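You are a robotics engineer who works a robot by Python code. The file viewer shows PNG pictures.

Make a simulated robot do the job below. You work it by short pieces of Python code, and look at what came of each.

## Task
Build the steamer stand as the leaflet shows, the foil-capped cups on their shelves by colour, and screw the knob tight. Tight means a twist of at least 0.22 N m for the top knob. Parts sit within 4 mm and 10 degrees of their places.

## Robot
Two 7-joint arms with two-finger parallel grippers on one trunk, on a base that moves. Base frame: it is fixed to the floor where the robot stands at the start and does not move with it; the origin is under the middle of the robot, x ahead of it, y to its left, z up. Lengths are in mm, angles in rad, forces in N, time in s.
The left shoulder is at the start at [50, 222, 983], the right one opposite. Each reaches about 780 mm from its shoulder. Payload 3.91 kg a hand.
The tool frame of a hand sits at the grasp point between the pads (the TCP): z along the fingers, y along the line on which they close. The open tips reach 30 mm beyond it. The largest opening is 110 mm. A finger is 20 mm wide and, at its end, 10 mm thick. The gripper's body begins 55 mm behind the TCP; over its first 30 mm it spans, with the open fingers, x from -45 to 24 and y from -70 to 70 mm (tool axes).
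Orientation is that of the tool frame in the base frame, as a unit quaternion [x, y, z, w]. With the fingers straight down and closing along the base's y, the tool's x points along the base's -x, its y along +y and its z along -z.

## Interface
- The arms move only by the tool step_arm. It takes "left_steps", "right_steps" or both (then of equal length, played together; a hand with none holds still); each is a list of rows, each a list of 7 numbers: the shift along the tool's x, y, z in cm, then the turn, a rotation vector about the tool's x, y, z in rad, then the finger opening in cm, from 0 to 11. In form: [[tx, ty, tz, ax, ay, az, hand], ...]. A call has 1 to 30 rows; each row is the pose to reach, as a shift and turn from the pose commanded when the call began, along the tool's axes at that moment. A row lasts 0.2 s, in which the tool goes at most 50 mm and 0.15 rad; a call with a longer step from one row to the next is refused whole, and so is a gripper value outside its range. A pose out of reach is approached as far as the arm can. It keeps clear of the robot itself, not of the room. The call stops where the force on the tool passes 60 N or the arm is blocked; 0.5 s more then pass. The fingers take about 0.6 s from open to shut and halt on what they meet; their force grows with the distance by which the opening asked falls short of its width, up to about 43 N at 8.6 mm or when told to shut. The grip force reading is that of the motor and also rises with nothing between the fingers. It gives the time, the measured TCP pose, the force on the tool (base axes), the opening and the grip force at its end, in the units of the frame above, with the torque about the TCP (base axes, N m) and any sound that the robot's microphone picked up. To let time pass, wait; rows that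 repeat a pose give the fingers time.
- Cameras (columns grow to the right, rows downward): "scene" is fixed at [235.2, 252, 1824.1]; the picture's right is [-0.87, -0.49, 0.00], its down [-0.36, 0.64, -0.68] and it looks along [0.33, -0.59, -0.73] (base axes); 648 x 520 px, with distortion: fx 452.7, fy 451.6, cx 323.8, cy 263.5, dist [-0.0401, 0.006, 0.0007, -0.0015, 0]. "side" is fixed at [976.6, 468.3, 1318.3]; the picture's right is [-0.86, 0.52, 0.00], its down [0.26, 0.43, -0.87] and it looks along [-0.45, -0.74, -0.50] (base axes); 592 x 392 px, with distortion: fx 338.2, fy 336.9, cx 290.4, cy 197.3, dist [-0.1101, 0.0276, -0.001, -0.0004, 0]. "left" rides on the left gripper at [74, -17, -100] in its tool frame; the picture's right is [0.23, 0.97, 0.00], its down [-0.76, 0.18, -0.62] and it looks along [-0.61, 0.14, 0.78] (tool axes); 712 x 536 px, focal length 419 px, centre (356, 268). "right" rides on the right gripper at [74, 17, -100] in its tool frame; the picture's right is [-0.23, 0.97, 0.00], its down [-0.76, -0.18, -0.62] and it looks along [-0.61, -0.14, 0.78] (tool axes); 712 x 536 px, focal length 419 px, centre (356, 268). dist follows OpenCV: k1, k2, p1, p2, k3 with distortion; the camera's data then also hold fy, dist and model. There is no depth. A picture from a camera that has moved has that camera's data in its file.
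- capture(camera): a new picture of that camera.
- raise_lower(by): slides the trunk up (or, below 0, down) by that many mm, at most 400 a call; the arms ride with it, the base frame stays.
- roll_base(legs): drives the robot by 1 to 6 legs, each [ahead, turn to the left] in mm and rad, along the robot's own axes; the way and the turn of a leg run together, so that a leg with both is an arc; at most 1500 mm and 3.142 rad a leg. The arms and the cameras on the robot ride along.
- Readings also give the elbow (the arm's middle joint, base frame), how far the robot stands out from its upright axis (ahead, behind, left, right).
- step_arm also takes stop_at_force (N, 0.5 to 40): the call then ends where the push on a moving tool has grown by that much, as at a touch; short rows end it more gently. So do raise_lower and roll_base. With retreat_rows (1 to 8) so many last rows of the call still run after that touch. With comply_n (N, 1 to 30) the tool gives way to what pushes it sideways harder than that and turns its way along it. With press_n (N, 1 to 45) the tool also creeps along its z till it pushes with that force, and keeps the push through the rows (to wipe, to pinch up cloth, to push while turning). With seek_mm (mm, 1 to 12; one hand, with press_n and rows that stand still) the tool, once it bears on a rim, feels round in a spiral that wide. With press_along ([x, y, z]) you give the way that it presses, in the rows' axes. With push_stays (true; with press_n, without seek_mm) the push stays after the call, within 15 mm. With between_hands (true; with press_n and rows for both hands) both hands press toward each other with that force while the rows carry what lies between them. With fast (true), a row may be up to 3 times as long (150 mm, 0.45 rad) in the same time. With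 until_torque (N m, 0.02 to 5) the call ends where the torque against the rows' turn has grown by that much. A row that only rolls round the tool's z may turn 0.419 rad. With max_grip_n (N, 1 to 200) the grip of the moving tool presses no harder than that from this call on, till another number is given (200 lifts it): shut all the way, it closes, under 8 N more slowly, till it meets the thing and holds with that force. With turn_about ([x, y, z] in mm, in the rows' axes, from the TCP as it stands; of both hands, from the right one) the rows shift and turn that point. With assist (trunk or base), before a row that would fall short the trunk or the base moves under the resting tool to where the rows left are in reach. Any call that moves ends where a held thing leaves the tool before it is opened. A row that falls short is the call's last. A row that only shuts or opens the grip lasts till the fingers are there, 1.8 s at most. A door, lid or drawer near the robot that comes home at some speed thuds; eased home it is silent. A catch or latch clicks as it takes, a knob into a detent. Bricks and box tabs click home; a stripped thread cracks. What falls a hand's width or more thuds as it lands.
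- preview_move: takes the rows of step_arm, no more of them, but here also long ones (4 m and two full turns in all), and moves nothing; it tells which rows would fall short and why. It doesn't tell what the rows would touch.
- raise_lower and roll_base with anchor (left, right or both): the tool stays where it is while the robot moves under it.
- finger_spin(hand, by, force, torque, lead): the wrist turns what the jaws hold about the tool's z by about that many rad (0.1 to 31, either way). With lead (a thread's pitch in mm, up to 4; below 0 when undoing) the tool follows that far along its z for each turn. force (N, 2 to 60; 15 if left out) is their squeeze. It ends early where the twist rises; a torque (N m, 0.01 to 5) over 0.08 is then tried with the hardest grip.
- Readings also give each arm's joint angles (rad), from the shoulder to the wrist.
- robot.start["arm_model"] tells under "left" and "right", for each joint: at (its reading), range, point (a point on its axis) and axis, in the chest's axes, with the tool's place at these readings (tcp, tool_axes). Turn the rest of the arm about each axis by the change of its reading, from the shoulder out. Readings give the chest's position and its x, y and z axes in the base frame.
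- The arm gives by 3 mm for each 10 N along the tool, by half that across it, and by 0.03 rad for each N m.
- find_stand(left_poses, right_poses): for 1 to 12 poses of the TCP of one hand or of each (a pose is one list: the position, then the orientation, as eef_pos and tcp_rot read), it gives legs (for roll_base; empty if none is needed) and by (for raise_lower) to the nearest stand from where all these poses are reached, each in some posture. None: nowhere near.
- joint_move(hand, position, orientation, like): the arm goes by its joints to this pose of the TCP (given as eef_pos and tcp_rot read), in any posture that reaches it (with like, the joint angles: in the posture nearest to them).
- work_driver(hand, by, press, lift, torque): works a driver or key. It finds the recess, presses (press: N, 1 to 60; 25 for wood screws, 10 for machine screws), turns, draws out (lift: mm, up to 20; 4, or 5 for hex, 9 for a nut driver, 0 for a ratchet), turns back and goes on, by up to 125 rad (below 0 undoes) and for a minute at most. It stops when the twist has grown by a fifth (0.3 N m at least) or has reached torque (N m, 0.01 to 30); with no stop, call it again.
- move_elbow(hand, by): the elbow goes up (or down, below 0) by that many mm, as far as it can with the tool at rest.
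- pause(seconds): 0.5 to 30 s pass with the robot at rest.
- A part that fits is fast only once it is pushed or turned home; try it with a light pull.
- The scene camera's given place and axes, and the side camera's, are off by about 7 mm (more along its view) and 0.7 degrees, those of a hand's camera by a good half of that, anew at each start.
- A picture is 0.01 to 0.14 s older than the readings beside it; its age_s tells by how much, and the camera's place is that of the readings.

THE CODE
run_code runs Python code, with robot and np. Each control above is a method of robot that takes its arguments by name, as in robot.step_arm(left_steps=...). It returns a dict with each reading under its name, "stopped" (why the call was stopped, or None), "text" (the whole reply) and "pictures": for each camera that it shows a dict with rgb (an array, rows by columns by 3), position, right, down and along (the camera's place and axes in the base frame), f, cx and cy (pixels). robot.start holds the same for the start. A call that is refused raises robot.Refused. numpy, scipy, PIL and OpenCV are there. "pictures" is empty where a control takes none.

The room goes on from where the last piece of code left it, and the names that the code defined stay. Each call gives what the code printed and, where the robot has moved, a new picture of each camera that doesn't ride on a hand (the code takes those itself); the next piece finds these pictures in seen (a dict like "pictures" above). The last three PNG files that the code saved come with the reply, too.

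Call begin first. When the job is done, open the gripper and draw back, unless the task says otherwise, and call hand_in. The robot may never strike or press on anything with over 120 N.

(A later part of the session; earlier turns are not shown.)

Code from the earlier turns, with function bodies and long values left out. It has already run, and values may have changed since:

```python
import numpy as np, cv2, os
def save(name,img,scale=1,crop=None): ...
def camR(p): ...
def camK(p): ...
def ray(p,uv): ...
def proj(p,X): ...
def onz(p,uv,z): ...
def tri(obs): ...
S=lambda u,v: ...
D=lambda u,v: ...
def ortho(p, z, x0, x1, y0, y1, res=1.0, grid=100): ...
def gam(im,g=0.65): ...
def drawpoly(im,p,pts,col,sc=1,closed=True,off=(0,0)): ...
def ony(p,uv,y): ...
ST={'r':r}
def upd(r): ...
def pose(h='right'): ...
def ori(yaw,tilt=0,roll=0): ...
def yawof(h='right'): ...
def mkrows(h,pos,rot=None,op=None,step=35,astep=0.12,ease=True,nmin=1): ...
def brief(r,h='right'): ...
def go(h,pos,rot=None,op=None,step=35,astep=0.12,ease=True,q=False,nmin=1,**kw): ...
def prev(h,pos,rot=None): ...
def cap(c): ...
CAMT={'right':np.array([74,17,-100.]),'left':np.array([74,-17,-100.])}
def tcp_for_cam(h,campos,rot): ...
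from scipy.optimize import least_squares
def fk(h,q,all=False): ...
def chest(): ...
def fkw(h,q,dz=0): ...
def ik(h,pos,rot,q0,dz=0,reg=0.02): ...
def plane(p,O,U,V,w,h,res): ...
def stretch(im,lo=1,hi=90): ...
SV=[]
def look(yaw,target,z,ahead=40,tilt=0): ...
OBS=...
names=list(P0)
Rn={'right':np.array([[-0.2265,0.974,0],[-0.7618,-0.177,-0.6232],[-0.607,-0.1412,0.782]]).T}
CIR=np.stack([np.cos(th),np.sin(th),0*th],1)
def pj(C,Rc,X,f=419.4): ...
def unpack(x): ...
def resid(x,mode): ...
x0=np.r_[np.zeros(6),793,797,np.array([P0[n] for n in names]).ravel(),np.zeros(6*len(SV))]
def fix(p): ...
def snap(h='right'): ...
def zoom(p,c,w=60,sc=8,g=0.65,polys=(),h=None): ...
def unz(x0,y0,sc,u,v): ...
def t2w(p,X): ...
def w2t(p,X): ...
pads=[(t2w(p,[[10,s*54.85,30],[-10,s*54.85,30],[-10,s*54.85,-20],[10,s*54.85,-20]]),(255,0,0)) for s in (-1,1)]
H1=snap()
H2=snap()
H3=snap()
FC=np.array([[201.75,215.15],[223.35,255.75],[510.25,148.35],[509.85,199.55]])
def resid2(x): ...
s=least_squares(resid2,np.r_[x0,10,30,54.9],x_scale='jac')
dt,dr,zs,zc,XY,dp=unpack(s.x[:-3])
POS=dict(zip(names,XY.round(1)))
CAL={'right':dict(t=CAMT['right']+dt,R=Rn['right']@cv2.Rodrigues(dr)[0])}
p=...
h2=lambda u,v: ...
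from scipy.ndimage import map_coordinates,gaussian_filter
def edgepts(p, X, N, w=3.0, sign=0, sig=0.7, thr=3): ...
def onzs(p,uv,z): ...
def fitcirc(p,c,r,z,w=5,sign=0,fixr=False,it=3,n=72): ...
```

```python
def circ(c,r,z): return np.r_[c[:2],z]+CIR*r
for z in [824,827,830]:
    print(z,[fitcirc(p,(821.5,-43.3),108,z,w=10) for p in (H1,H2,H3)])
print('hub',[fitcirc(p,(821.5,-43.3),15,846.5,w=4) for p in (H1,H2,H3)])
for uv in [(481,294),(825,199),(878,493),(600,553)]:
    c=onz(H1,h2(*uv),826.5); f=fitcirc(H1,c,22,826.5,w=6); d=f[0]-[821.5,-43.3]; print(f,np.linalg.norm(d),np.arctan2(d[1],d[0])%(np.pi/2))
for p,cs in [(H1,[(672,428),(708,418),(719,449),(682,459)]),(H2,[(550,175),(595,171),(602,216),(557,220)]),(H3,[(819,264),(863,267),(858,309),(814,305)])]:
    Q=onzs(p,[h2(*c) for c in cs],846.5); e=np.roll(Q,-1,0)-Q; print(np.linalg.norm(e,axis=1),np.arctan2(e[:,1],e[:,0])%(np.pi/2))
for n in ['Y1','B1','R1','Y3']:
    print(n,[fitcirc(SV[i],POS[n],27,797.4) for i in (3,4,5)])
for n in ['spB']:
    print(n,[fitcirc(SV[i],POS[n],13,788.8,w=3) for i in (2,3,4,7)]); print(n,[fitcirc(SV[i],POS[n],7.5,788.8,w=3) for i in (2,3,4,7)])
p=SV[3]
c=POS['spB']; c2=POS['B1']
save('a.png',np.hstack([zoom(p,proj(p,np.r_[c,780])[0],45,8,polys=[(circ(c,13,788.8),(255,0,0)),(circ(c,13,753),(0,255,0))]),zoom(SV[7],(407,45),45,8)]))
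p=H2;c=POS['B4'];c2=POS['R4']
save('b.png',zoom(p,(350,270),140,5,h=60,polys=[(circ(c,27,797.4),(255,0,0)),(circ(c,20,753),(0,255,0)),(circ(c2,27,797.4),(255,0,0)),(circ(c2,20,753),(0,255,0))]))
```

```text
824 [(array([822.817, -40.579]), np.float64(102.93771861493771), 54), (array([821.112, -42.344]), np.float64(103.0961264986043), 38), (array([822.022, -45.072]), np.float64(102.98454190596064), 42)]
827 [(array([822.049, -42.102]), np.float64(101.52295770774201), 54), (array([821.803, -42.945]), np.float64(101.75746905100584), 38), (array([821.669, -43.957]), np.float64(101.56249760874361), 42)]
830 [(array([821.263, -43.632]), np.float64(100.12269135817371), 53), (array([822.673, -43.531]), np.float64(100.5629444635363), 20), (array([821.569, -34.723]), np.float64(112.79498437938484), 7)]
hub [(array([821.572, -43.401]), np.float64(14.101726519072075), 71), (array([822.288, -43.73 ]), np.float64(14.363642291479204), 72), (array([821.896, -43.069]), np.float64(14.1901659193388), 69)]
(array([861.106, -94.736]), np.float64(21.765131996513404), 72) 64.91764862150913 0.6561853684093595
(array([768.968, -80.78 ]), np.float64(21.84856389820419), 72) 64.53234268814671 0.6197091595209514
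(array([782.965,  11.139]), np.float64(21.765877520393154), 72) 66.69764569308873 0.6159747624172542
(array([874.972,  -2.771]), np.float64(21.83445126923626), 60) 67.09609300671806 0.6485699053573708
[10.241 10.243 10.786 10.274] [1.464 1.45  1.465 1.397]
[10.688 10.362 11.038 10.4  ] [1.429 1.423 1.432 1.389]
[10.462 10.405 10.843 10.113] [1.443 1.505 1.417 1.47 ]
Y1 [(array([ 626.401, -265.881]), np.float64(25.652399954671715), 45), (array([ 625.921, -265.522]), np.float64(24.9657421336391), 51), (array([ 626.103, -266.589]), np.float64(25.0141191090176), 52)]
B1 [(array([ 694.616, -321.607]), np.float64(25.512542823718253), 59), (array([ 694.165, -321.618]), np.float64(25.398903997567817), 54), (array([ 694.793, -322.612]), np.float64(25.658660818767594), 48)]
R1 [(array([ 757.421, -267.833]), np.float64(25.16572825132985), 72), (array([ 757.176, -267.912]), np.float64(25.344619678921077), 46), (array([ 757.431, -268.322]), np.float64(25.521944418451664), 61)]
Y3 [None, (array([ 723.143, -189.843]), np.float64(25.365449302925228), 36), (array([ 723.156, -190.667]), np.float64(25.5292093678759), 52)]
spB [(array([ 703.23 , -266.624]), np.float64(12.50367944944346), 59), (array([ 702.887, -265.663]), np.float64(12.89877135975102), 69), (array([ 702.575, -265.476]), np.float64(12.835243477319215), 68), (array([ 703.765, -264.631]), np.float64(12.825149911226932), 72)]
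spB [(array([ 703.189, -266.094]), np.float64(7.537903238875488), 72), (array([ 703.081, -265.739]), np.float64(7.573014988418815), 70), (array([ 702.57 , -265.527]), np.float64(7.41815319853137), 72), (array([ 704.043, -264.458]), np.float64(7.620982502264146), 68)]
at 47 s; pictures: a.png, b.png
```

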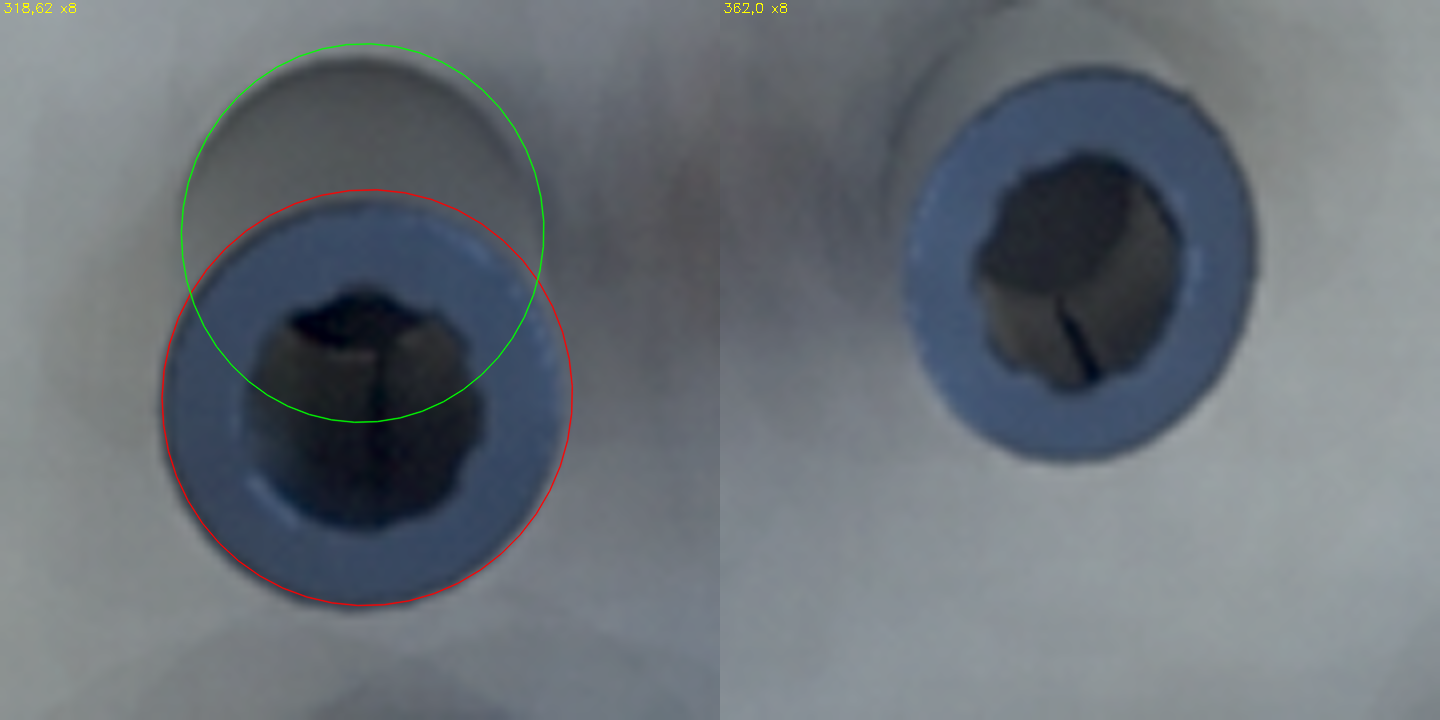

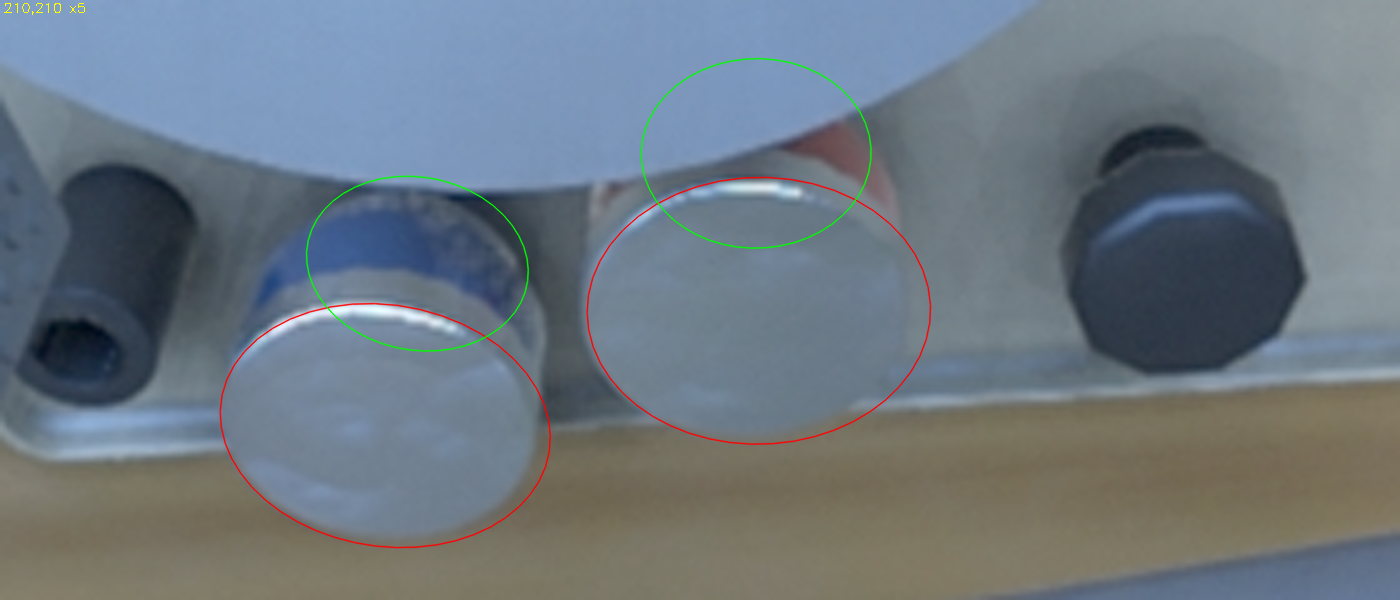

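```python
def side(phi,tau=0.96): return ori(phi+np.pi,-tau)
ROD=np.array([592,-477.])
q0=np.array([0.5,1.5,-0.3,1.9,-1.0,0.8,0.8])
for dz in [0,100]:
  for phi in [-1.57,-0.4,0,0.4,0.8,1.2]:
    q=q0
    print('dz',dz,'phi',phi)
    for z in [1070,930,790]:
        q,e,m=ik('right',np.r_[ROD,z],side(phi),q,dz)
        print('   ',z,q,round(e,1),round(m,2),fkw('right',q,dz)[2][3])
for phi in [-0.4,0,0.4,0.8,1.2]:
    for nm,pos in [('stack',[821,-43,850]),('lid',[821,-43,790]),('spA',[603,-327,790]),('spC',[879,-251,790]),('spD',[679,61,790])]:
        q,e,m=ik('right',pos,side(phi),q0); print(nm,phi,q,round(e,1),round(m,2),fkw('right',q)[2][3])
```

```text
dz 0 phi -1.57
    1070 [ 0.512  2.363 -0.56   2.313 -1.772  1.778  2.199] 0.0 0.2 [ 351.795 -452.947 1270.403]
    930 [ 0.163  2.148 -0.733  2.363 -2.055  1.619  2.633] 0.0 0.15 [ 436.377 -464.665 1235.486]
    790 [-0.062  1.667 -0.767  2.144 -2.429  1.719  2.764] 0.0 0.24 [ 474.08  -494.325 1097.881]
dz 0 phi -0.4
    1070 [ 2.056  2.461 -1.218  2.45  -1.896  1.499  0.563] 0.1 0.06 [ 241.419 -477.523  987.569]
    930 [ 1.12   2.566 -1.704  2.502 -2.862  0.596  1.599] 9.6 0.0 [ 215.909 -462.29  1185.627]
    790 [ 1.77   2.566 -2.278  2.245 -2.862  0.589  1.07 ] 24.3 0.0 [ 197.789 -464.801 1023.488]
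dz 0 phi 0
    1070 [ 2.188  2.487 -1.227  2.265 -1.568  1.475  0.041] 0.0 0.08 [ 249.047 -468.638  959.479]
    930 [-0.101  2.524 -1.61   2.313 -1.394 -1.027  0.284] 0.0 0.04 [ 443.453 -389.561 1313.924]
    790 [-0.094  1.99  -1.559  2.1   -1.175 -1.078 -0.085] 0.0 0.41 [ 462.964 -479.671 1186.375]
dz 0 phi 0.4
    1070 [ 2.096  2.452 -1.237  2.027 -1.216  1.482 -0.417] 0.0 0.11 [ 247.684 -477.555  980.576]
    930 [ 0.801  2.53  -1.744  2.071  0.467  0.582 -2.154] 0.0 0.04 [ 262.691 -453.882 1243.292]
    790 [ 1.366  2.325 -2.237  1.877  0.21   0.423 -2.234] 0.0 0.24 [ 256.388 -499.531 1110.96 ]
dz 0 phi 0.8
    1070 [ 1.807  2.378 -1.257  1.775 -0.834  1.52  -0.901] 0.0 0.19 [ 247.202 -494.253 1042.628]
    930 [ 0.916  2.401 -1.705  1.816  0.054  0.952 -1.995] 0.0 0.16 [ 276.279 -479.249 1207.547]
    790 [ 1.181  2.114 -2.171  1.628  0.169  0.837 -2.325] 0.0 0.4 [ 322.657 -513.342 1126.574]
dz 0 phi 1.2
    1070 [ 1.325  2.283 -1.242  1.532 -0.451  1.647 -1.446] 0.0 0.28 [ 276.47  -502.853 1134.109]
    930 [ 1.076  2.234 -1.655  1.574 -0.238  1.334 -1.975] 0.0 0.33 [ 303.15  -502.909 1161.996]
    790 [ 0.705  1.872 -1.903  1.381  0.243  1.201 -2.548] 0.0 0.45 [ 409.702 -509.665 1133.238]
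dz 100 phi -1.57
    1070 [ 0.29   2.23  -0.716  2.378 -1.967  1.646  2.515] 0.0 0.14 [ 408.463 -460.488 1353.124]
    930 [-0.119  1.84  -0.684  2.23  -2.3    1.664  2.791] 0.0 0.21 [ 479.094 -484.711 1248.615]
    790 [ 0.333  1.379 -1.295  1.858 -2.597  1.655  2.796] 0.0 0.21 [ 484.616 -480.835 1114.422]
dz 100 phi -0.4
    1070 [ 1.648  2.566 -1.57   2.512 -2.272  1.022  0.903] 23.5 0.0 [ 195.395 -469.95  1165.494]
    930 [ 1.657  2.566 -2.158  2.344 -2.862  0.634  1.159] 16.1 0.0 [ 193.783 -467.553 1152.211]
    790 [ 2.009  2.566 -2.535  1.933 -2.862  0.392  0.908] 41.0 0.0 [ 215.976 -454.741 1065.847]
dz 100 phi 0
    1070 [ 2.953  2.566 -1.54   2.253 -1.978  2.007 -0.249] 30.4 0.0 [ 376.312 -403.642  949.559]
    930 [ 1.49   2.566 -2.147  2.184 -2.329  0.08   0.45 ] 0.2 0.0 [ 192.056 -468.298 1192.422]
    790 [ 1.951  2.566 -2.566  1.82  -1.047  0.041 -1.148] 5.0 0.0 [ 209.618 -456.615 1077.988]
dz 100 phi 0.4
    1070 [ 2.902  2.566 -1.502  2.049 -1.693  2.007 -0.572] 10.9 0.0 [ 364.384 -407.977  952.348]
    930 [ 1.174  2.358 -2.077  1.955  0.315  0.448 -2.244] 0.0 0.21 [ 258.542 -493.329 1251.687]
    790 [ 1.081  1.738 -2.566  1.587  1.282  0.876 -3.002] 7.1 0.0 [ 419.316 -511.93  1187.447]
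dz 100 phi 0.8
    1070 [ 1.307  2.482 -1.594  1.827 -0.416  1.075 -1.509] 0.0 0.08 [ 223.38  -480.339 1241.644]
    930 [ 1.05   2.192 -2.006  1.705  0.149  0.855 -2.25 ] 0.0 0.37 [ 311.33  -506.065 1255.481]
    790 [-0.141  1.6   -1.463  1.348  1.007  1.112 -2.904] 0.0 0.1 [ 460.454 -499.851 1172.708]
dz 100 phi 1.2
    1070 [ 1.155  2.282 -1.547  1.585 -0.318  1.415 -1.82 ] 0.0 0.28 [ 285.602 -500.372 1256.806]
    930 [ 1.005  2.026 -1.93   1.461 -0.038  1.205 -2.304] 0.0 0.54 [ 358.277 -513.291 1239.202]
    790 [-0.219  1.516 -1.221  1.072  0.493  1.259 -2.745] 0.0 0.26 [ 458.368 -498.551 1148.233]
stack -0.4 [ 1.632  0.47  -2.071  1.693 -2.432  1.585  2.176] 0.0 0.42 [ 655.067 -238.103 1091.028]
lid -0.4 [ 1.479  0.433 -2.076  1.585 -2.54   1.538  2.221] 0.0 0.32 [ 653.524 -227.872 1048.957]
spA -0.4 [-1.152  2.412 -0.096  2.513 -2.862  1.547  3.002] 36.6 0.0 [ 622.933 -335.692 1155.542]
spC -0.4 [ 1.245  1.057 -1.76   1.673 -2.845  1.214  1.88 ] 0.0 0.02 [ 587.35  -401.742 1028.095]
spD -0.4 [ 1.521 -0.008 -2.156  1.646 -2.242  1.789  2.565] 0.0 0.22 [ 629.307 -100.221 1058.262]
stack 0 [ 1.5    0.726 -1.91   1.885 -2.742  1.358  1.849] 0.0 0.12 [ 640.253 -311.97  1060.752]
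lid 0 [ 1.383  0.672 -1.96   1.776 -2.859  1.298  1.942] 0.0 0.0 [ 640.256 -298.554 1030.874]
spA 0 [ 0.01   1.802 -1.356  2.467 -0.721 -1.185 -0.749] 0.0 0.05 [ 462.126 -495.099 1133.125]
spC 0 [ 0.33   1.063 -0.567  1.719 -2.862  0.858  1.085] 6.8 0.0 [ 506.926 -436.839  943.751]
spD 0 [ 1.511  0.163 -2.173  1.891 -2.594  1.667  2.363] 0.0 0.27 [ 645.594 -148.816 1055.127]
stack 0.4 [ 0.98   0.931 -1.274  1.945 -2.831  1.02   1.206] 0.0 0.03 [ 589.082 -377.465  981.269]
lid 0.4 [ 0.885  0.887 -1.278  1.824 -2.862  0.913  1.192] 13.0 0.0 [ 583.404 -370.191  959.949]
spA 0.4 [-0.021  1.93  -1.397  2.324 -1.217 -0.891 -0.513] 0.0 0.19 [ 460.515 -486.461 1170.151]
spC 0.4 [ 0.09   0.932 -0.138  1.63  -2.319  0.63   0.137] 0.0 0.54 [ 472.705 -430.588  906.787]
spD 0.4 [ 1.634  0.275 -2.348  2.049 -2.862  1.363  2.277] 0.1 0.0 [ 653.356 -183.135 1088.192]
stack 0.8 [ 0.678  0.956 -0.851  1.86  -2.362  0.72   0.398] 0.0 0.5 [ 556.005 -397.015  948.891]
lid 0.8 [ 0.391  0.751 -0.568  1.752 -2.417  0.72   0.134] 0.0 0.45 [ 519.582 -368.775  882.532]
spA 0.8 [-0.094  1.979 -1.31   2.136 -1.816 -0.776 -0.137] 0.0 0.38 [ 467.637 -478.828 1183.543]
spC 0.8 [ 0.397  1.193 -0.637  1.395 -1.171  0.499 -0.886] 0.0 1.12 [ 508.75  -454.639  978.695]
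spD 0.8 [ 0.076  0.285 -0.45   2.076 -2.862  1.046  0.098] 16.3 0.0 [ 420.604 -277.218  798.107]
stack 1.2 [ 0.88   1.016 -1.048  1.649 -1.49   0.619 -0.532] 0.0 0.86 [ 571.428 -401.377  982.375]
lid 1.2 [ 0.736  0.935 -0.995  1.54  -1.471  0.563 -0.69 ] 0.0 0.97 [ 563.81  -389.069  950.431]
spA 1.2 [ 0.947  1.947 -1.904  1.935  0.034  0.664 -2.344] 0.0 0.58 [ 381.53  -513.533 1132.203]
spC 1.2 [ 0.652  1.07  -0.747  1.02  -0.907  1.005 -1.451] 0.0 0.99 [ 543.983 -422.983  969.87 ]
spD 1.2 [ 0.295  0.598 -0.661  1.997 -2.414  0.849 -0.068] 0.0 0.45 [ 494.751 -337.607  846.679]
at 47 s; pictures: none, as the robot has not moved
```

```python
def jq(h='right'): 
    r=ST['r']; print('  q',r[h+'_joint angles'],'elbow',r[h+'_elbow'],'chest',r['chest position'])
go('right',[730,-200,1060],side(1.2,0.3)); jq()
go('right',[660,-400,1110],side(1.2,0.7)); jq()
U=lambda a:np.array([np.cos(a),np.sin(a),0])
go('right',np.r_[ROD,1100]-70*U(1.2),side(1.2)); jq()
Q1=snap()
save('a.png',gam(Q1['rgb'][:360]),2)
print(proj(Q1,np.r_[ROD,1006]))
```

```text
t=48.8 right p=[ 728.5 -199.3 1059.6] yaw=-1.949 z=[ 0.116  0.27  -0.956] F=[ 0.5 -0.3 -1.1] T=[-0.02  0.01  0.  ] gap=109.7 g=0.1 stop=None
   > right joints allow a turn about the tool's z of: [3.84, -2.618]
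  q [-0.552, 1.899, 0.909, 1.847, -1.124, 1.511, -0.295] elbow [516.4, -458.0, 1168.7] chest [234.1, -28.6, 1083.7]
t=51.1 right p=[ 658.7 -400.2 1111. ] yaw=-1.939 z=[ 0.227  0.604 -0.764] F=[-0.5  0.9  0.5] T=[ 0.01  0.   -0.02] gap=109.7 g=0.0 stop=None
   > right joints allow a turn about the tool's z of: [3.665, -2.269]
  q [-0.614, 1.321, 1.524, 1.635, -1.101, 2.012, -0.679] elbow [429.9, -508.8, 1036.1] chest [234.6, -28.5, 1078.8]
t=52.3 right p=[ 610.5 -476.2 1106.4] yaw=-1.938 z=[ 0.27   0.701 -0.66 ] F=[-0.4  0.4 -0.1] T=[ 0.   -0.03  0.02] gap=109.7 g=0.1 stop=None
   > right hand out of reach, approached as far as the arm can: row 4 (row 4: joint 1, 6 at its end (1 is at the shoulder); short by 13.0 mm and 0.017 rad)
   > right joints allow a turn about the tool's z of: [3.84, -1.92]
  q [-1.129, 1.145, 1.944, 1.459, -0.93, 2.019, -0.972] elbow [359.7, -517.5, 1040.9] chest [234.9, -29.0, 1082.2]
[[357.247 311.177]]
at 52 s; pictures: scene, side, a.png
```

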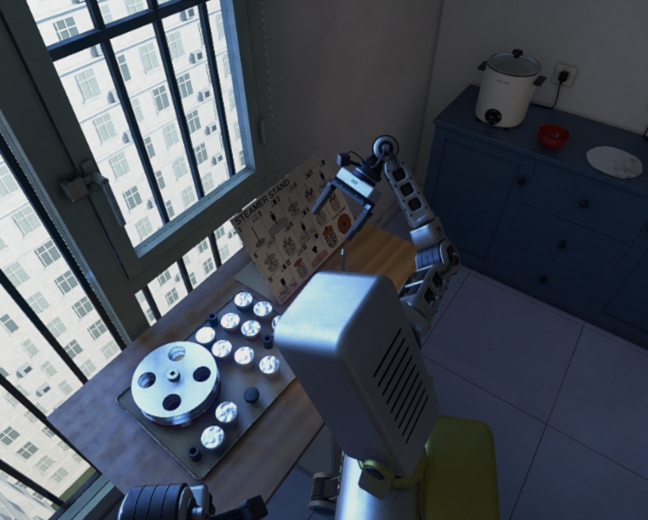

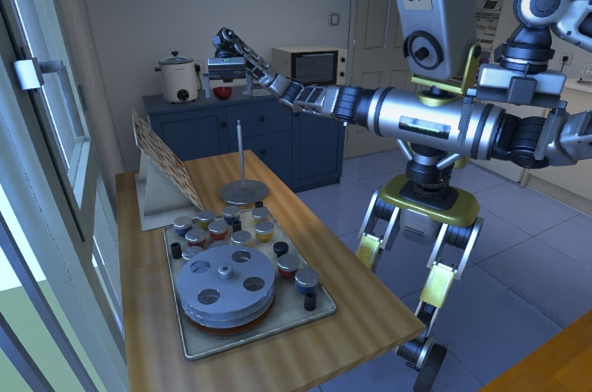

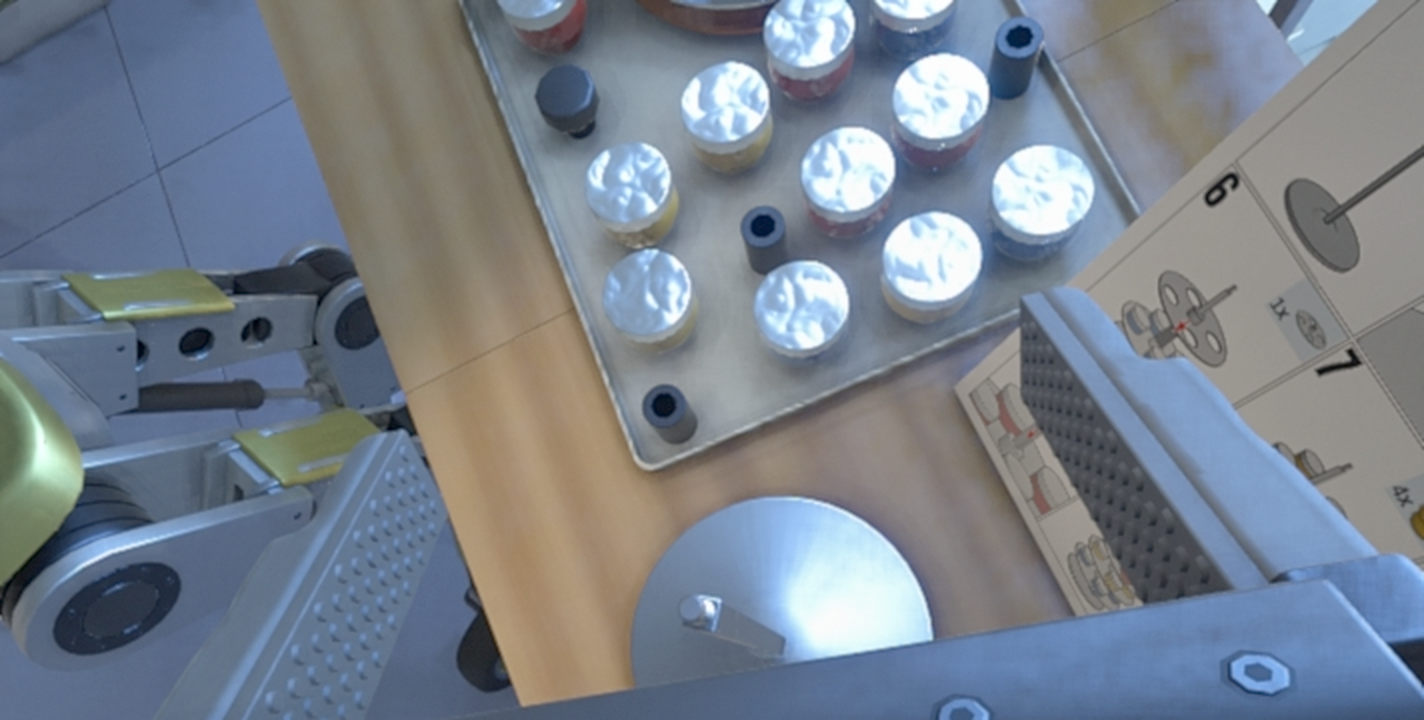

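```python
r=upd(robot.move_elbow(hand='right',by=180)); brief(r); jq()
qr=np.array(r['right_joint angles'])
p0,r0=pose()
print(ik('right',p0,r0,[1.2,2.2,-1.3,1.5,-0.4,1.6,-1.4]))
```

```text
t=52.7 right p=[ 610.5 -476.6 1106.5] yaw=-1.942 z=[ 0.274  0.698 -0.662] F=[-0.1 -0.2  0.2] T=[ 0.    0.   -0.02] gap=109.7 g=0.1 stop=None
   > right hand out of reach, approached as far as the arm can: row 1
  q [-1.127, 1.147, 1.946, 1.457, -0.934, 2.023, -0.972] elbow [360.8, -515.1, 1045.3] chest [234.8, -29.1, 1082.2]
(array([ 1.169,  2.231, -1.019,  1.465, -0.493,  1.693, -1.354]), np.float64(0.0120215463135004), np.float64(0.31423238769325645))
at 53 s; pictures: scene, side
```

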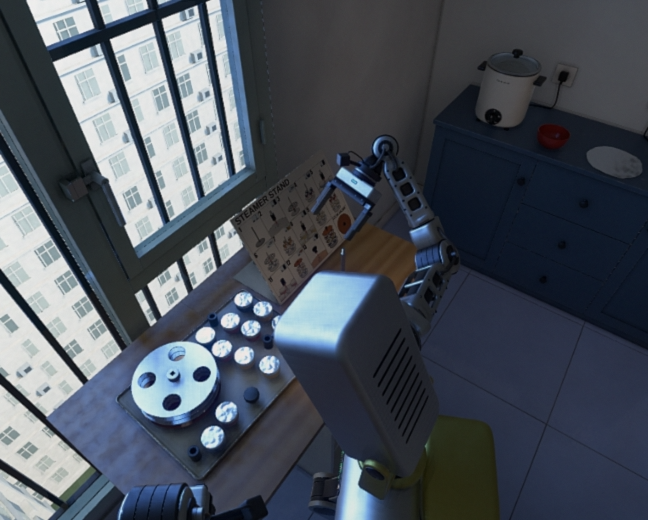

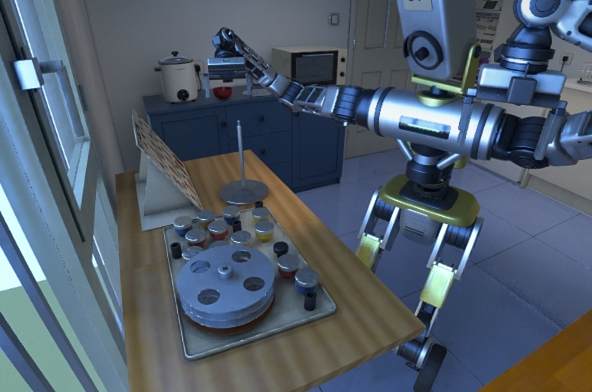

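```python
r=upd(robot.raise_lower(by=100)); brief(r); jq()
def simj(h,q1):
    q0=np.array(ST['r'][h+'_joint angles'])
    for t in np.linspace(0,1,7):
        P,T,pts=fkw(h,q0+(np.array(q1)-q0)*t); print('   ',P.round(),'elbow',pts[3].round(),'wrist',pts[5].round())
tg=np.r_[ROD,1200]-40*U(1.2)
q1,e,m=ik('right',tg,side(1.2),[1.2,2.2,-1.3,1.5,-0.4,1.6,-1.4]); print(q1,e,m)
simj('right',q1)
```

```text
t=54.5 right p=[ 608.5 -476.8 1205.1] yaw=-1.942 z=[ 0.274  0.698 -0.662] F=[-0.1 -0.5  0.9] T=[ 0.01  0.   -0.03] gap=109.7 g=0.0 stop=None
  q [-1.161, 1.15, 1.97, 1.452, -0.922, 2.018, -0.972] elbow [360.7, -519.0, 1140.9] chest [233.7, -28.5, 1177.0]
[ 1.171  2.277 -1.14   1.32  -0.369  1.801 -1.517] 0.016208904768761193 0.20621133926467428
    [ 610. -477. 1204.] elbow [ 360. -516. 1142.] wrist [ 559. -610. 1330.]
    [ 667. -401. 1187.] elbow [ 427. -507. 1140.] wrist [ 662. -553. 1302.]
    [ 694. -341. 1198.] elbow [ 471. -496. 1175.] wrist [ 721. -486. 1319.]
    [ 698. -324. 1217.] elbow [ 475. -489. 1227.] wrist [ 734. -454. 1350.]
    [ 685. -358. 1234.] elbow [ 437. -491. 1272.] wrist [ 706. -482. 1376.]
    [ 646. -432. 1238.] elbow [ 368. -497. 1286.] wrist [ 635. -563. 1375.]
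    [ 578. -514. 1200.] elbow [ 287. -499. 1255.] wrist [ 521. -659. 1309.]
at 54 s; pictures: scene, side
```

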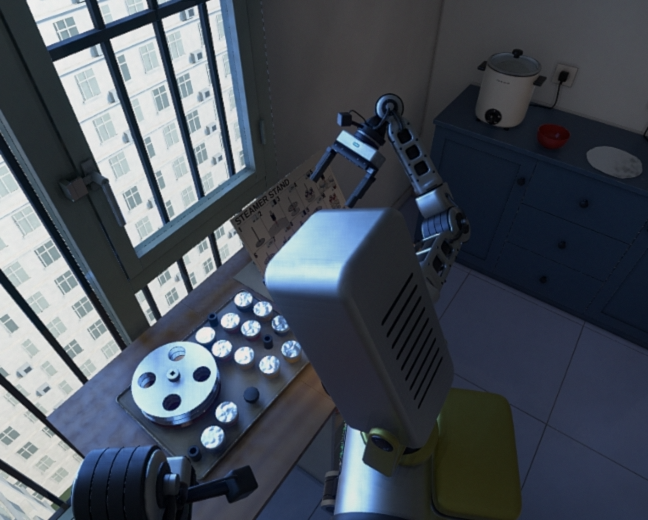

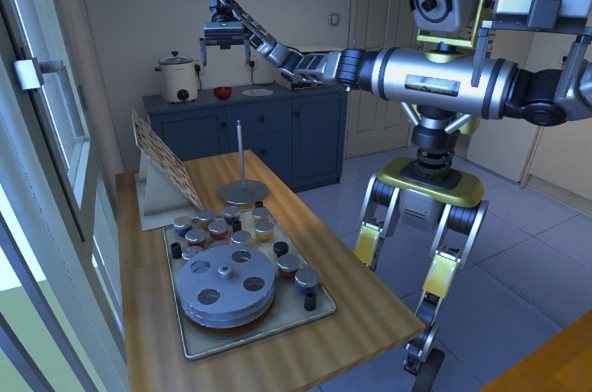

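```python
def jmove(h,pos,rot,like):
    r=upd(robot.joint_move(hand=h,position=list(map(float,pos)),orientation=list(map(float,rot.as_quat())),like=list(map(float,like)))); brief(r,h); jq(h); return r
jmove('right',tg,side(1.2),q1)
go('right',np.r_[ROD,1080]-70*U(1.2),side(1.2)); jq(); Q2=snap()
go('right',np.r_[ROD,1010]-65*U(1.2),side(1.2)); jq(); Q3=snap()
save('a.png',gam(Q3['rgb'][:360]),2)
save('b.png',np.hstack([zoom(p,proj(p,np.r_[ROD,1000])[0],40,8) for p in (Q2,Q3)]))
```

```text
t=60.1 right p=[ 576.9 -514.2 1199.7] yaw=-1.940 z=[ 0.295  0.765 -0.573] F=[0.2 0.  0.8] T=[-0.01 -0.01  0.02] gap=109.7 g=0.1 stop=None
  q [1.182, 2.278, -1.154, 1.326, -0.375, 1.796, -1.52] elbow [285.5, -499.8, 1255.6] chest [233.2, -28.4, 1180.6]
t=61.8 right p=[ 568.2 -543.1 1079.8] yaw=-1.940 z=[ 0.295  0.765 -0.573] F=[-0.5  0.   0.6] T=[ 0.01  0.02 -0.03] gap=109.7 g=0.1 stop=None
   > right joints allow a turn about the tool's z of: [5.76, -1.571]
  q [1.36, 2.238, -1.557, 1.286, -0.469, 1.702, -1.798] elbow [287.6, -508.8, 1218.9] chest [233.2, -28.4, 1180.6]
t=63.3 right p=[ 568.7 -537.7 1009.1] yaw=-1.941 z=[ 0.296  0.764 -0.573] F=[-0.5 -0.5 -0.6] T=[-0.02  0.02  0.04] gap=109.7 g=0.1 stop=None
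   > right joints allow a turn about the tool's z of: [5.76, -1.396]
  q [1.454, 2.206, -1.791, 1.293, -0.487, 1.585, -1.927] elbow [294.3, -509.6, 1197.1] chest [233.2, -28.4, 1180.6]
at 63 s; pictures: scene, side, a.png, b.png
```

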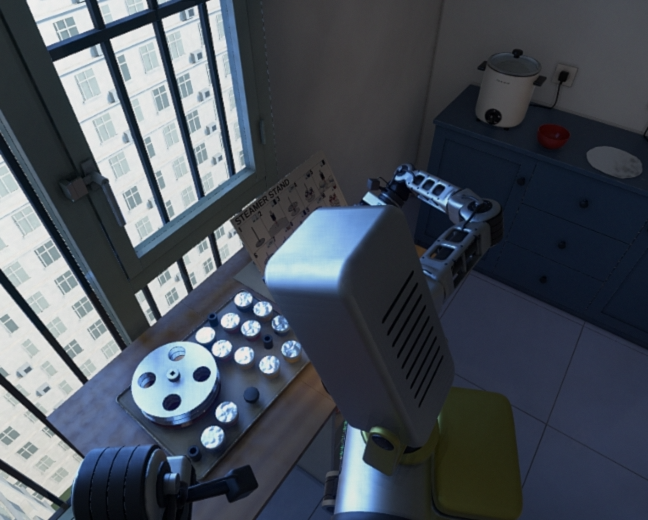

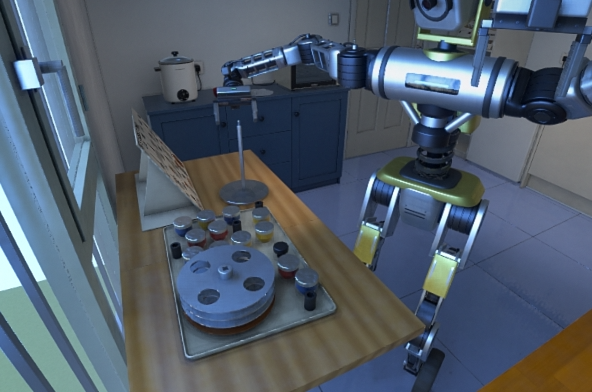

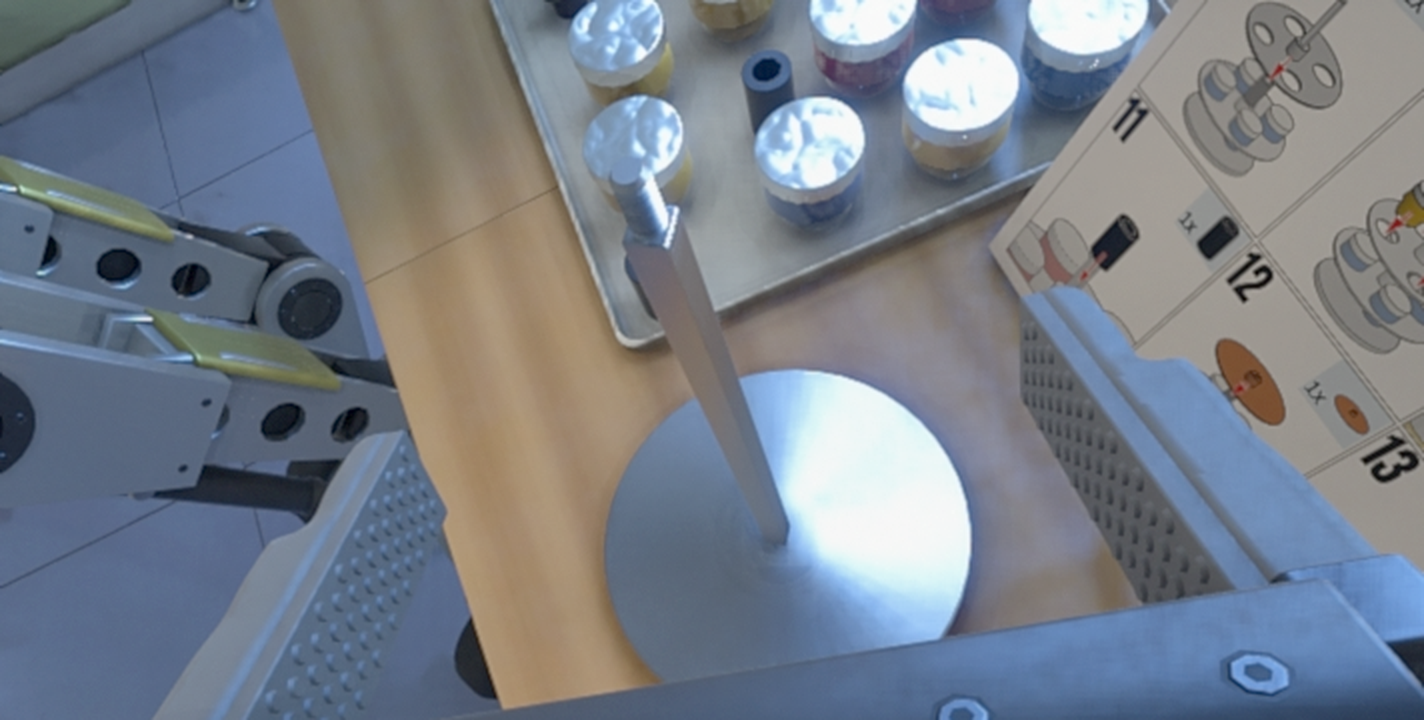

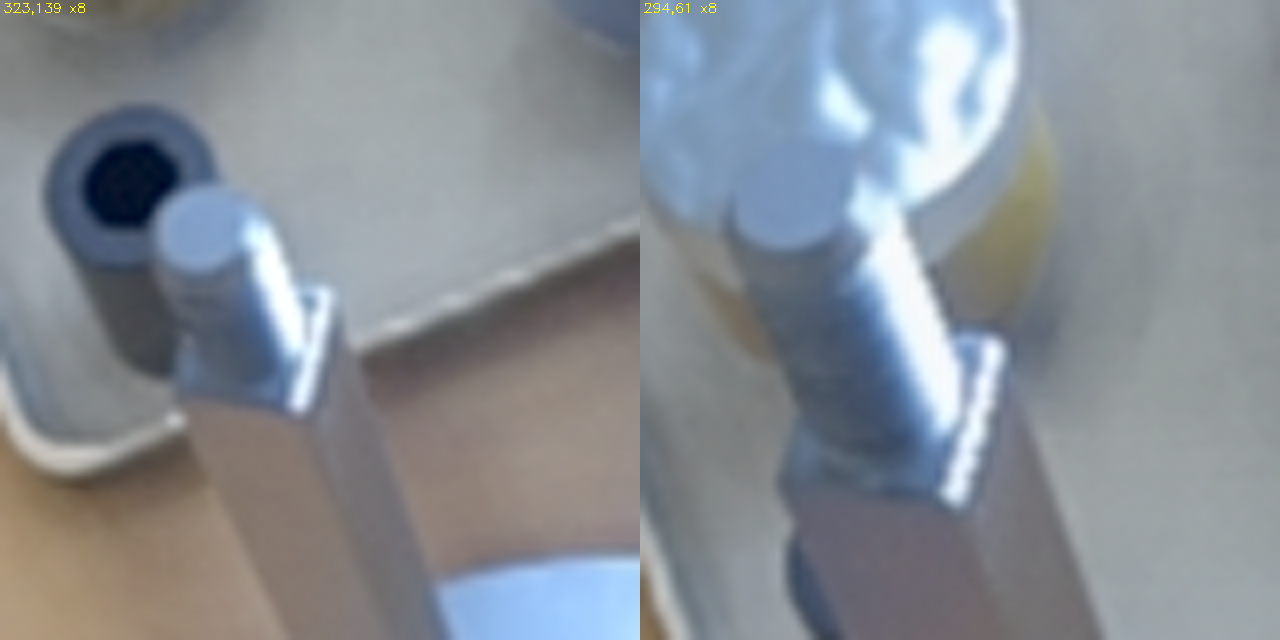

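```python
go('right',np.r_[ROD,1015]-60*U(1.7),side(1.7,1.0)); jq(); Q4=snap()
go('right',np.r_[ROD,1020]-60*U(0.7),side(0.7,0.96)); jq(); Q5=snap()
go('right',np.r_[ROD,1035]-25*U(1.2),side(1.2,0.96)); jq(); Q6=snap()
save('b.png',np.hstack([zoom(p,proj(p,np.r_[ROD,1000])[0],32,8) for p in (Q4,Q5,Q6)]))
save('a.png',np.vstack([gam(p['rgb'][:340]) for p in (Q4,Q5)]),2)
```

```text
t=65.2 right p=[ 598.3 -537.5 1016.3] yaw=-1.441 z=[-0.106  0.833 -0.543] F=[-0.3 -1.  -0.2] T=[ 0.01  0.   -0.01] gap=109.7 g=0.0 stop=None
   > right joints allow a turn about the tool's z of: [5.585, -0.698]
  q [1.443, 1.834, -1.787, 0.892, -0.579, 2.011, -2.243] elbow [404.2, -515.2, 1182.7] chest [233.1, -28.4, 1180.6]
t=67.9 right p=[ 547.8 -513.3 1021.1] yaw=-2.450 z=[ 0.628  0.521 -0.578] F=[ 0.  -0.7 -0.4] T=[0. 0. 0.] gap=109.7 g=0.1 stop=None
   > right joints allow a turn about the tool's z of: [5.76, -1.222]
  q [1.325, 2.564, -1.782, 1.77, -0.367, 1.051, -1.684] elbow [201.0, -467.9, 1232.1] chest [233.5, -27.2, 1178.3]
t=69.6 right p=[ 583.4 -501.5 1034.6] yaw=-1.935 z=[ 0.293  0.765 -0.574] F=[0.1 0.8 0.5] T=[ 0.   -0.02  0.01] gap=109.7 g=0.0 stop=None
   > right joints allow a turn about the tool's z of: [5.934, -1.571]
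  q [1.316, 2.244, -1.672, 1.473, -0.417, 1.482, -1.854] elbow [289.3, -509.4, 1217.8] chest [233.4, -27.1, 1178.3]
at 70 s; pictures: scene, side, b.png, a.png
```

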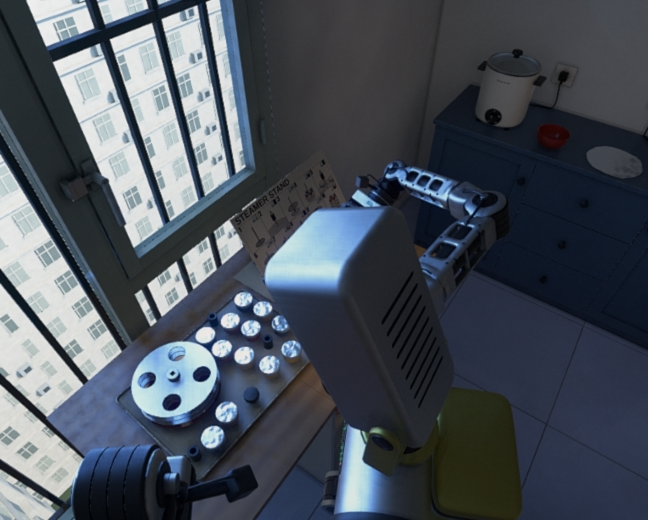

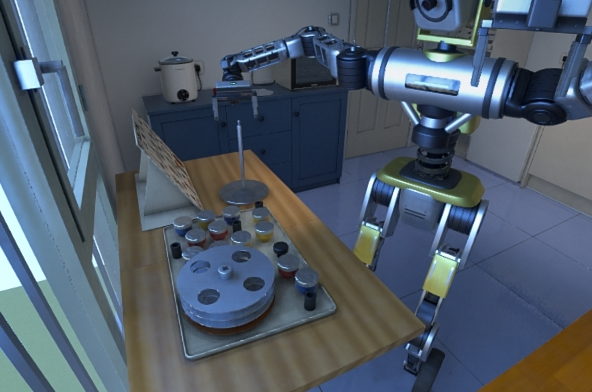

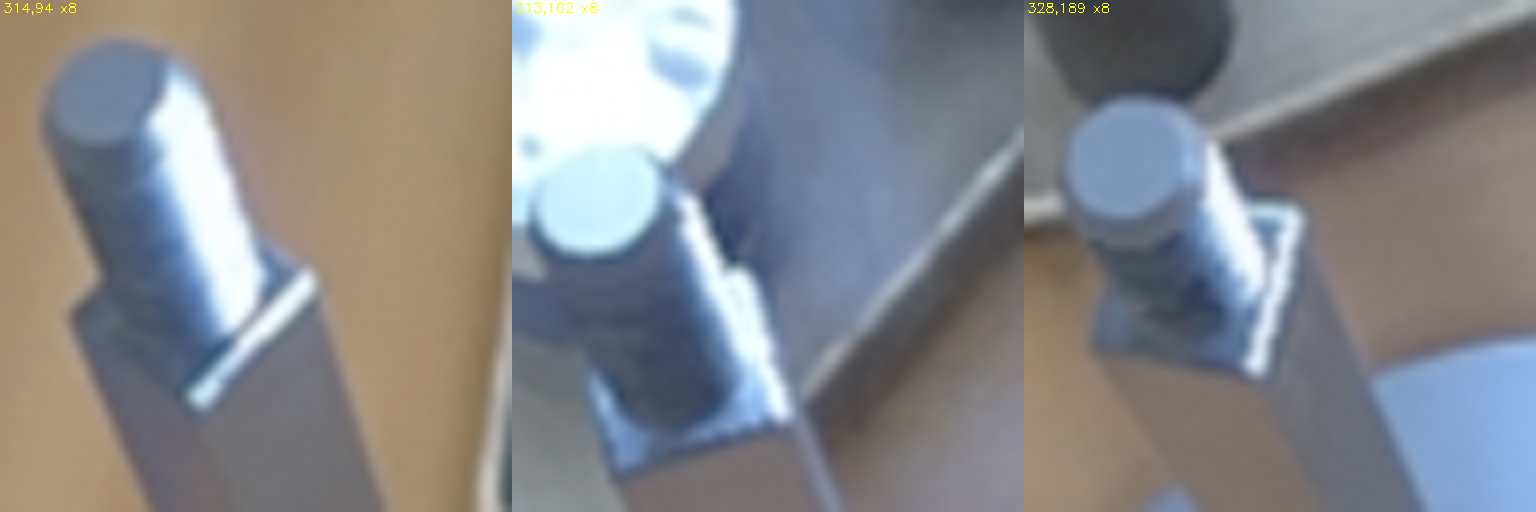

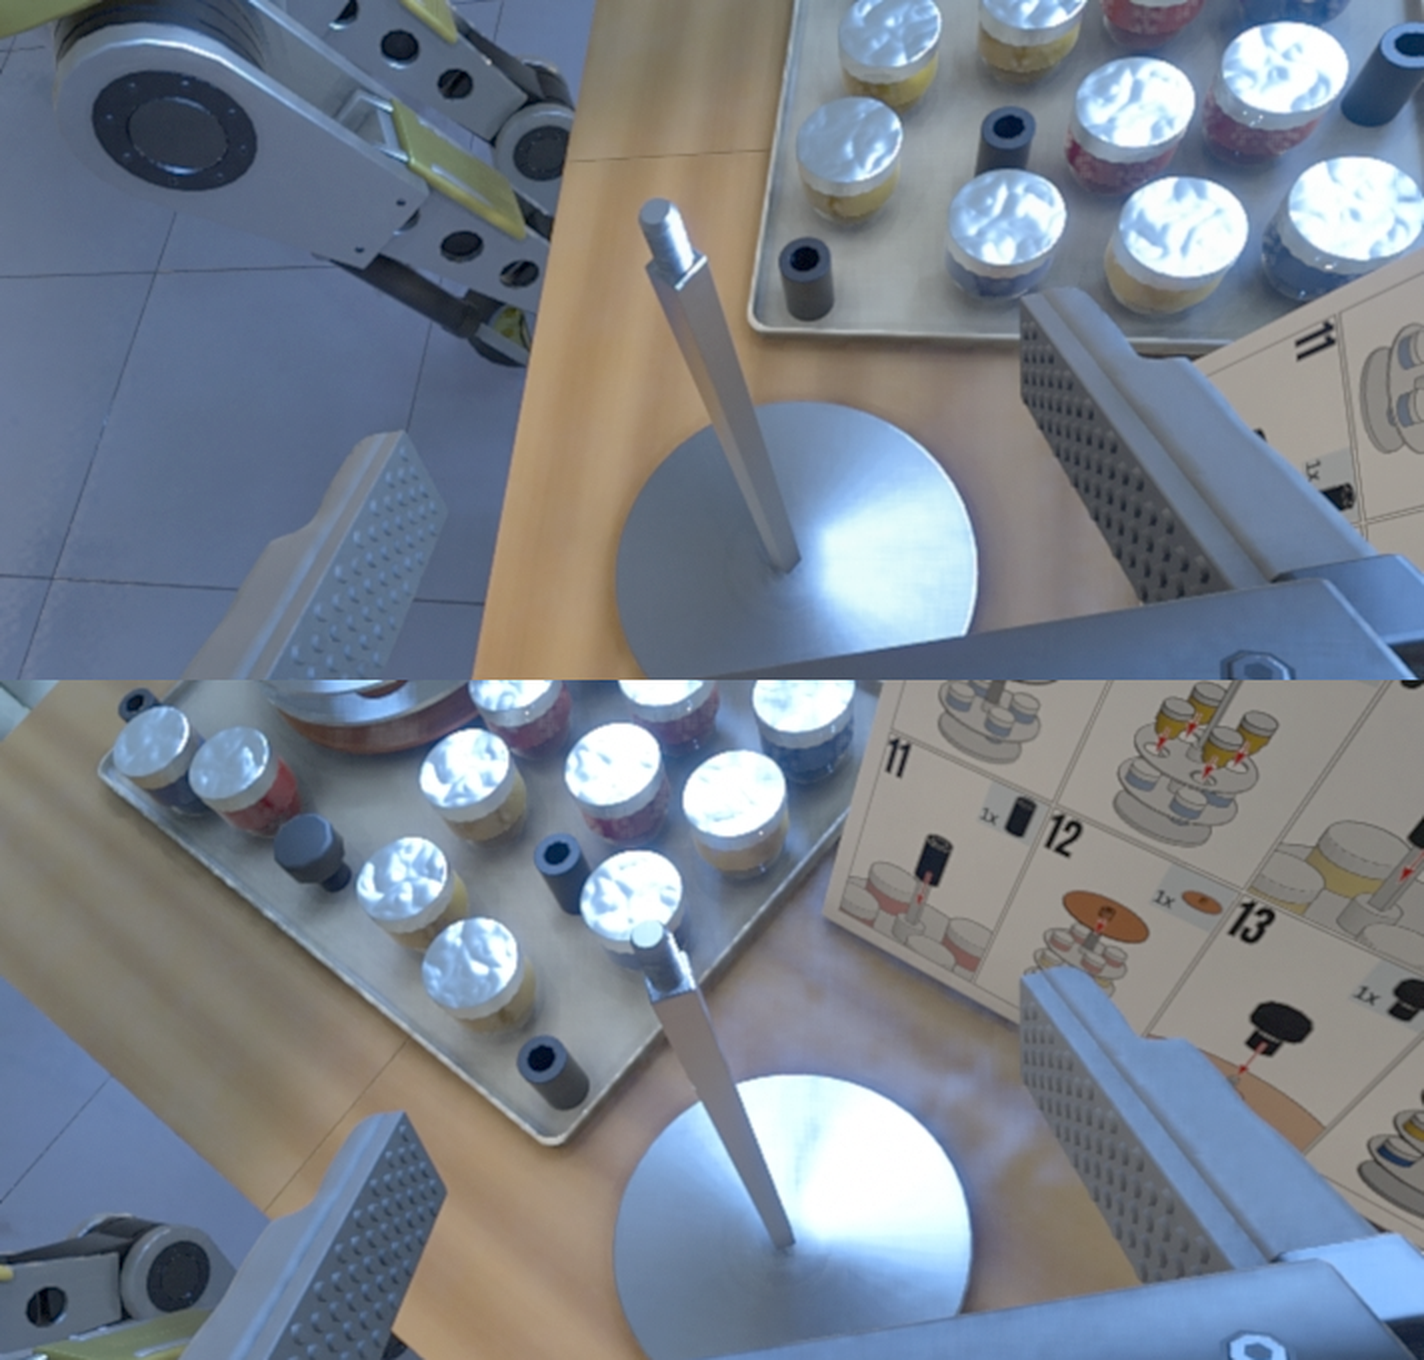

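```python
tips=[(Q1,h2(694,608)),(Q2,unz(323,139,8,203,229)),(Q3,unz(294,61,8,796-640,195)),(Q4,unz(314,94,8,108,93)),(Q5,unz(313,102,8,597-512,201)),(Q6,unz(328,189,8,1126-1024,158))]
X,e=tri(tips);print('tip',X,e)
for p,uv in tips: print(onz(p,uv,X[2]))
cA=[(Q2,unz(323,139,8,175,385)),(Q3,unz(294,61,8,780-640,478)),(Q4,unz(314,94,8,70,318)),(Q5,unz(313,102,8,617-512,472)),(Q6,unz(328,189,8,1090-1024,343))]
cB=[(Q2,unz(323,139,8,303,415)),(Q3,unz(294,61,8,960-640,507)),(Q4,unz(314,94,8,202,413)),(Q5,unz(313,102,8,792-512,418)),(Q6,unz(328,189,8,1263-1024,379))]
cC=[(Q2,unz(323,139,8,335,290)),(Q3,unz(294,61,8,1005-640,343)),(Q4,unz(314,94,8,319,280)),(Q5,unz(313,102,8,748-512,266)),(Q6,unz(328,189,8,1303-1024,209))]
for c in (cA,cB,cC): print(tri(c))
for i in range(5):
    a,b,c=[onz(*k[i],991) for k in (cA,cB,cC)]; print(np.linalg.norm(b-a),np.linalg.norm(c-b),np.arctan2(*(b-a)[1::-1])%(np.pi/2),np.arctan2(*(c-b)[1::-1])%(np.pi/2),(a+c)/2)
for z in (752,756,760): print(z,[fitcirc(p,X,84,z,w=10) for p in (Q3,Q4,Q5,SV[0])])
print('spA',onz(Q4,h2(805,258),788.8),onz(Q5,h2(541,378),788.8),onz(Q1,h2(664,406),788.8),POS['spA'])
print('spB',onz(Q4,h2(1009,126),788.8),onz(Q5,h2(558,176),788.8),onz(Q3,h2(766,69),788.8),onz(Q1,h2(763,226),788.8),POS['spB'])
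```

```text
tip [ 587.778 -471.011 1006.628] [1.4, 0.9, 0.6, 1.8, 0.3, 0.2]
[ 589.096 -470.68  1006.628]
[ 588.054 -469.95  1006.628]
[ 587.839 -471.766 1006.628]
[ 586.109 -471.546 1006.628]
[ 587.926 -471.288 1006.628]
[ 587.62  -470.904 1006.628]
(array([ 581.246, -472.404,  992.662]), [1.4, 0.8, 1.2, 0.0, 0.3])
(array([ 588.05 , -478.812,  991.914]), [1.0, 0.7, 0.9, 0.2, 0.2])
(array([ 594.376, -471.974,  992.319]), [1.1, 0.9, 1.0, 0.1, 0.5])
9.675247928414242 9.708377877193323 0.7318751423658993 0.8274911762161238 [ 588.489 -470.006  991.   ]
9.70190649838874 9.382809079034228 0.7639125578167054 0.8346768655056462 [ 588.107 -472.026  991.   ]
9.84840925772847 9.465165399843366 0.8206058436349118 0.8717543516516406 [ 586.653 -471.955  991.   ]
9.483513301025177 9.533759701206415 0.7802951425789139 0.8117659067599075 [ 588.499 -471.381  991.   ]
9.832223491486376 9.811159415190232 0.793863317996928 0.8479586105157936 [ 587.926 -471.078  991.   ]
752 [(array([ 588.47 , -468.566]), np.float64(85.82459289615633), 50), (array([ 585.441, -468.319]), np.float64(85.92228230548058), 46), (array([ 590.857, -468.652]), np.float64(85.3188222694876), 48), (array([ 586.516, -474.172]), np.float64(85.3982192453115), 50)]
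756 [(array([ 588.286, -469.786]), np.float64(84.9142049036896), 50), (array([ 585.825, -469.493]), np.float64(85.02472457458013), 46), (array([ 590.204, -469.532]), np.float64(84.44165227826197), 48), (array([ 587.433, -471.361]), np.float64(84.58956548570634), 51)]
760 [(array([ 588.102, -471.005]), np.float64(84.0037291021658), 50), (array([ 586.21 , -470.667]), np.float64(84.1274727426039), 46), (array([ 589.552, -470.412]), np.float64(83.56434126157365), 48), (array([ 588.35, -468.55]), np.float64(83.78091377494553), 51)]
spA [ 600.862 -325.317  788.8  ] [ 604.807 -325.878  788.8  ] [ 602.68  -325.486  788.8  ] [ 602.7 -326.7]
spB [ 701.79  -263.271  788.8  ] [ 705.317 -266.383  788.8  ] [ 704.296 -263.986  788.8  ] [ 703.887 -263.61   788.8  ] [ 703.4 -265.3]
at 70 s; pictures: none, as the robot has not moved
```

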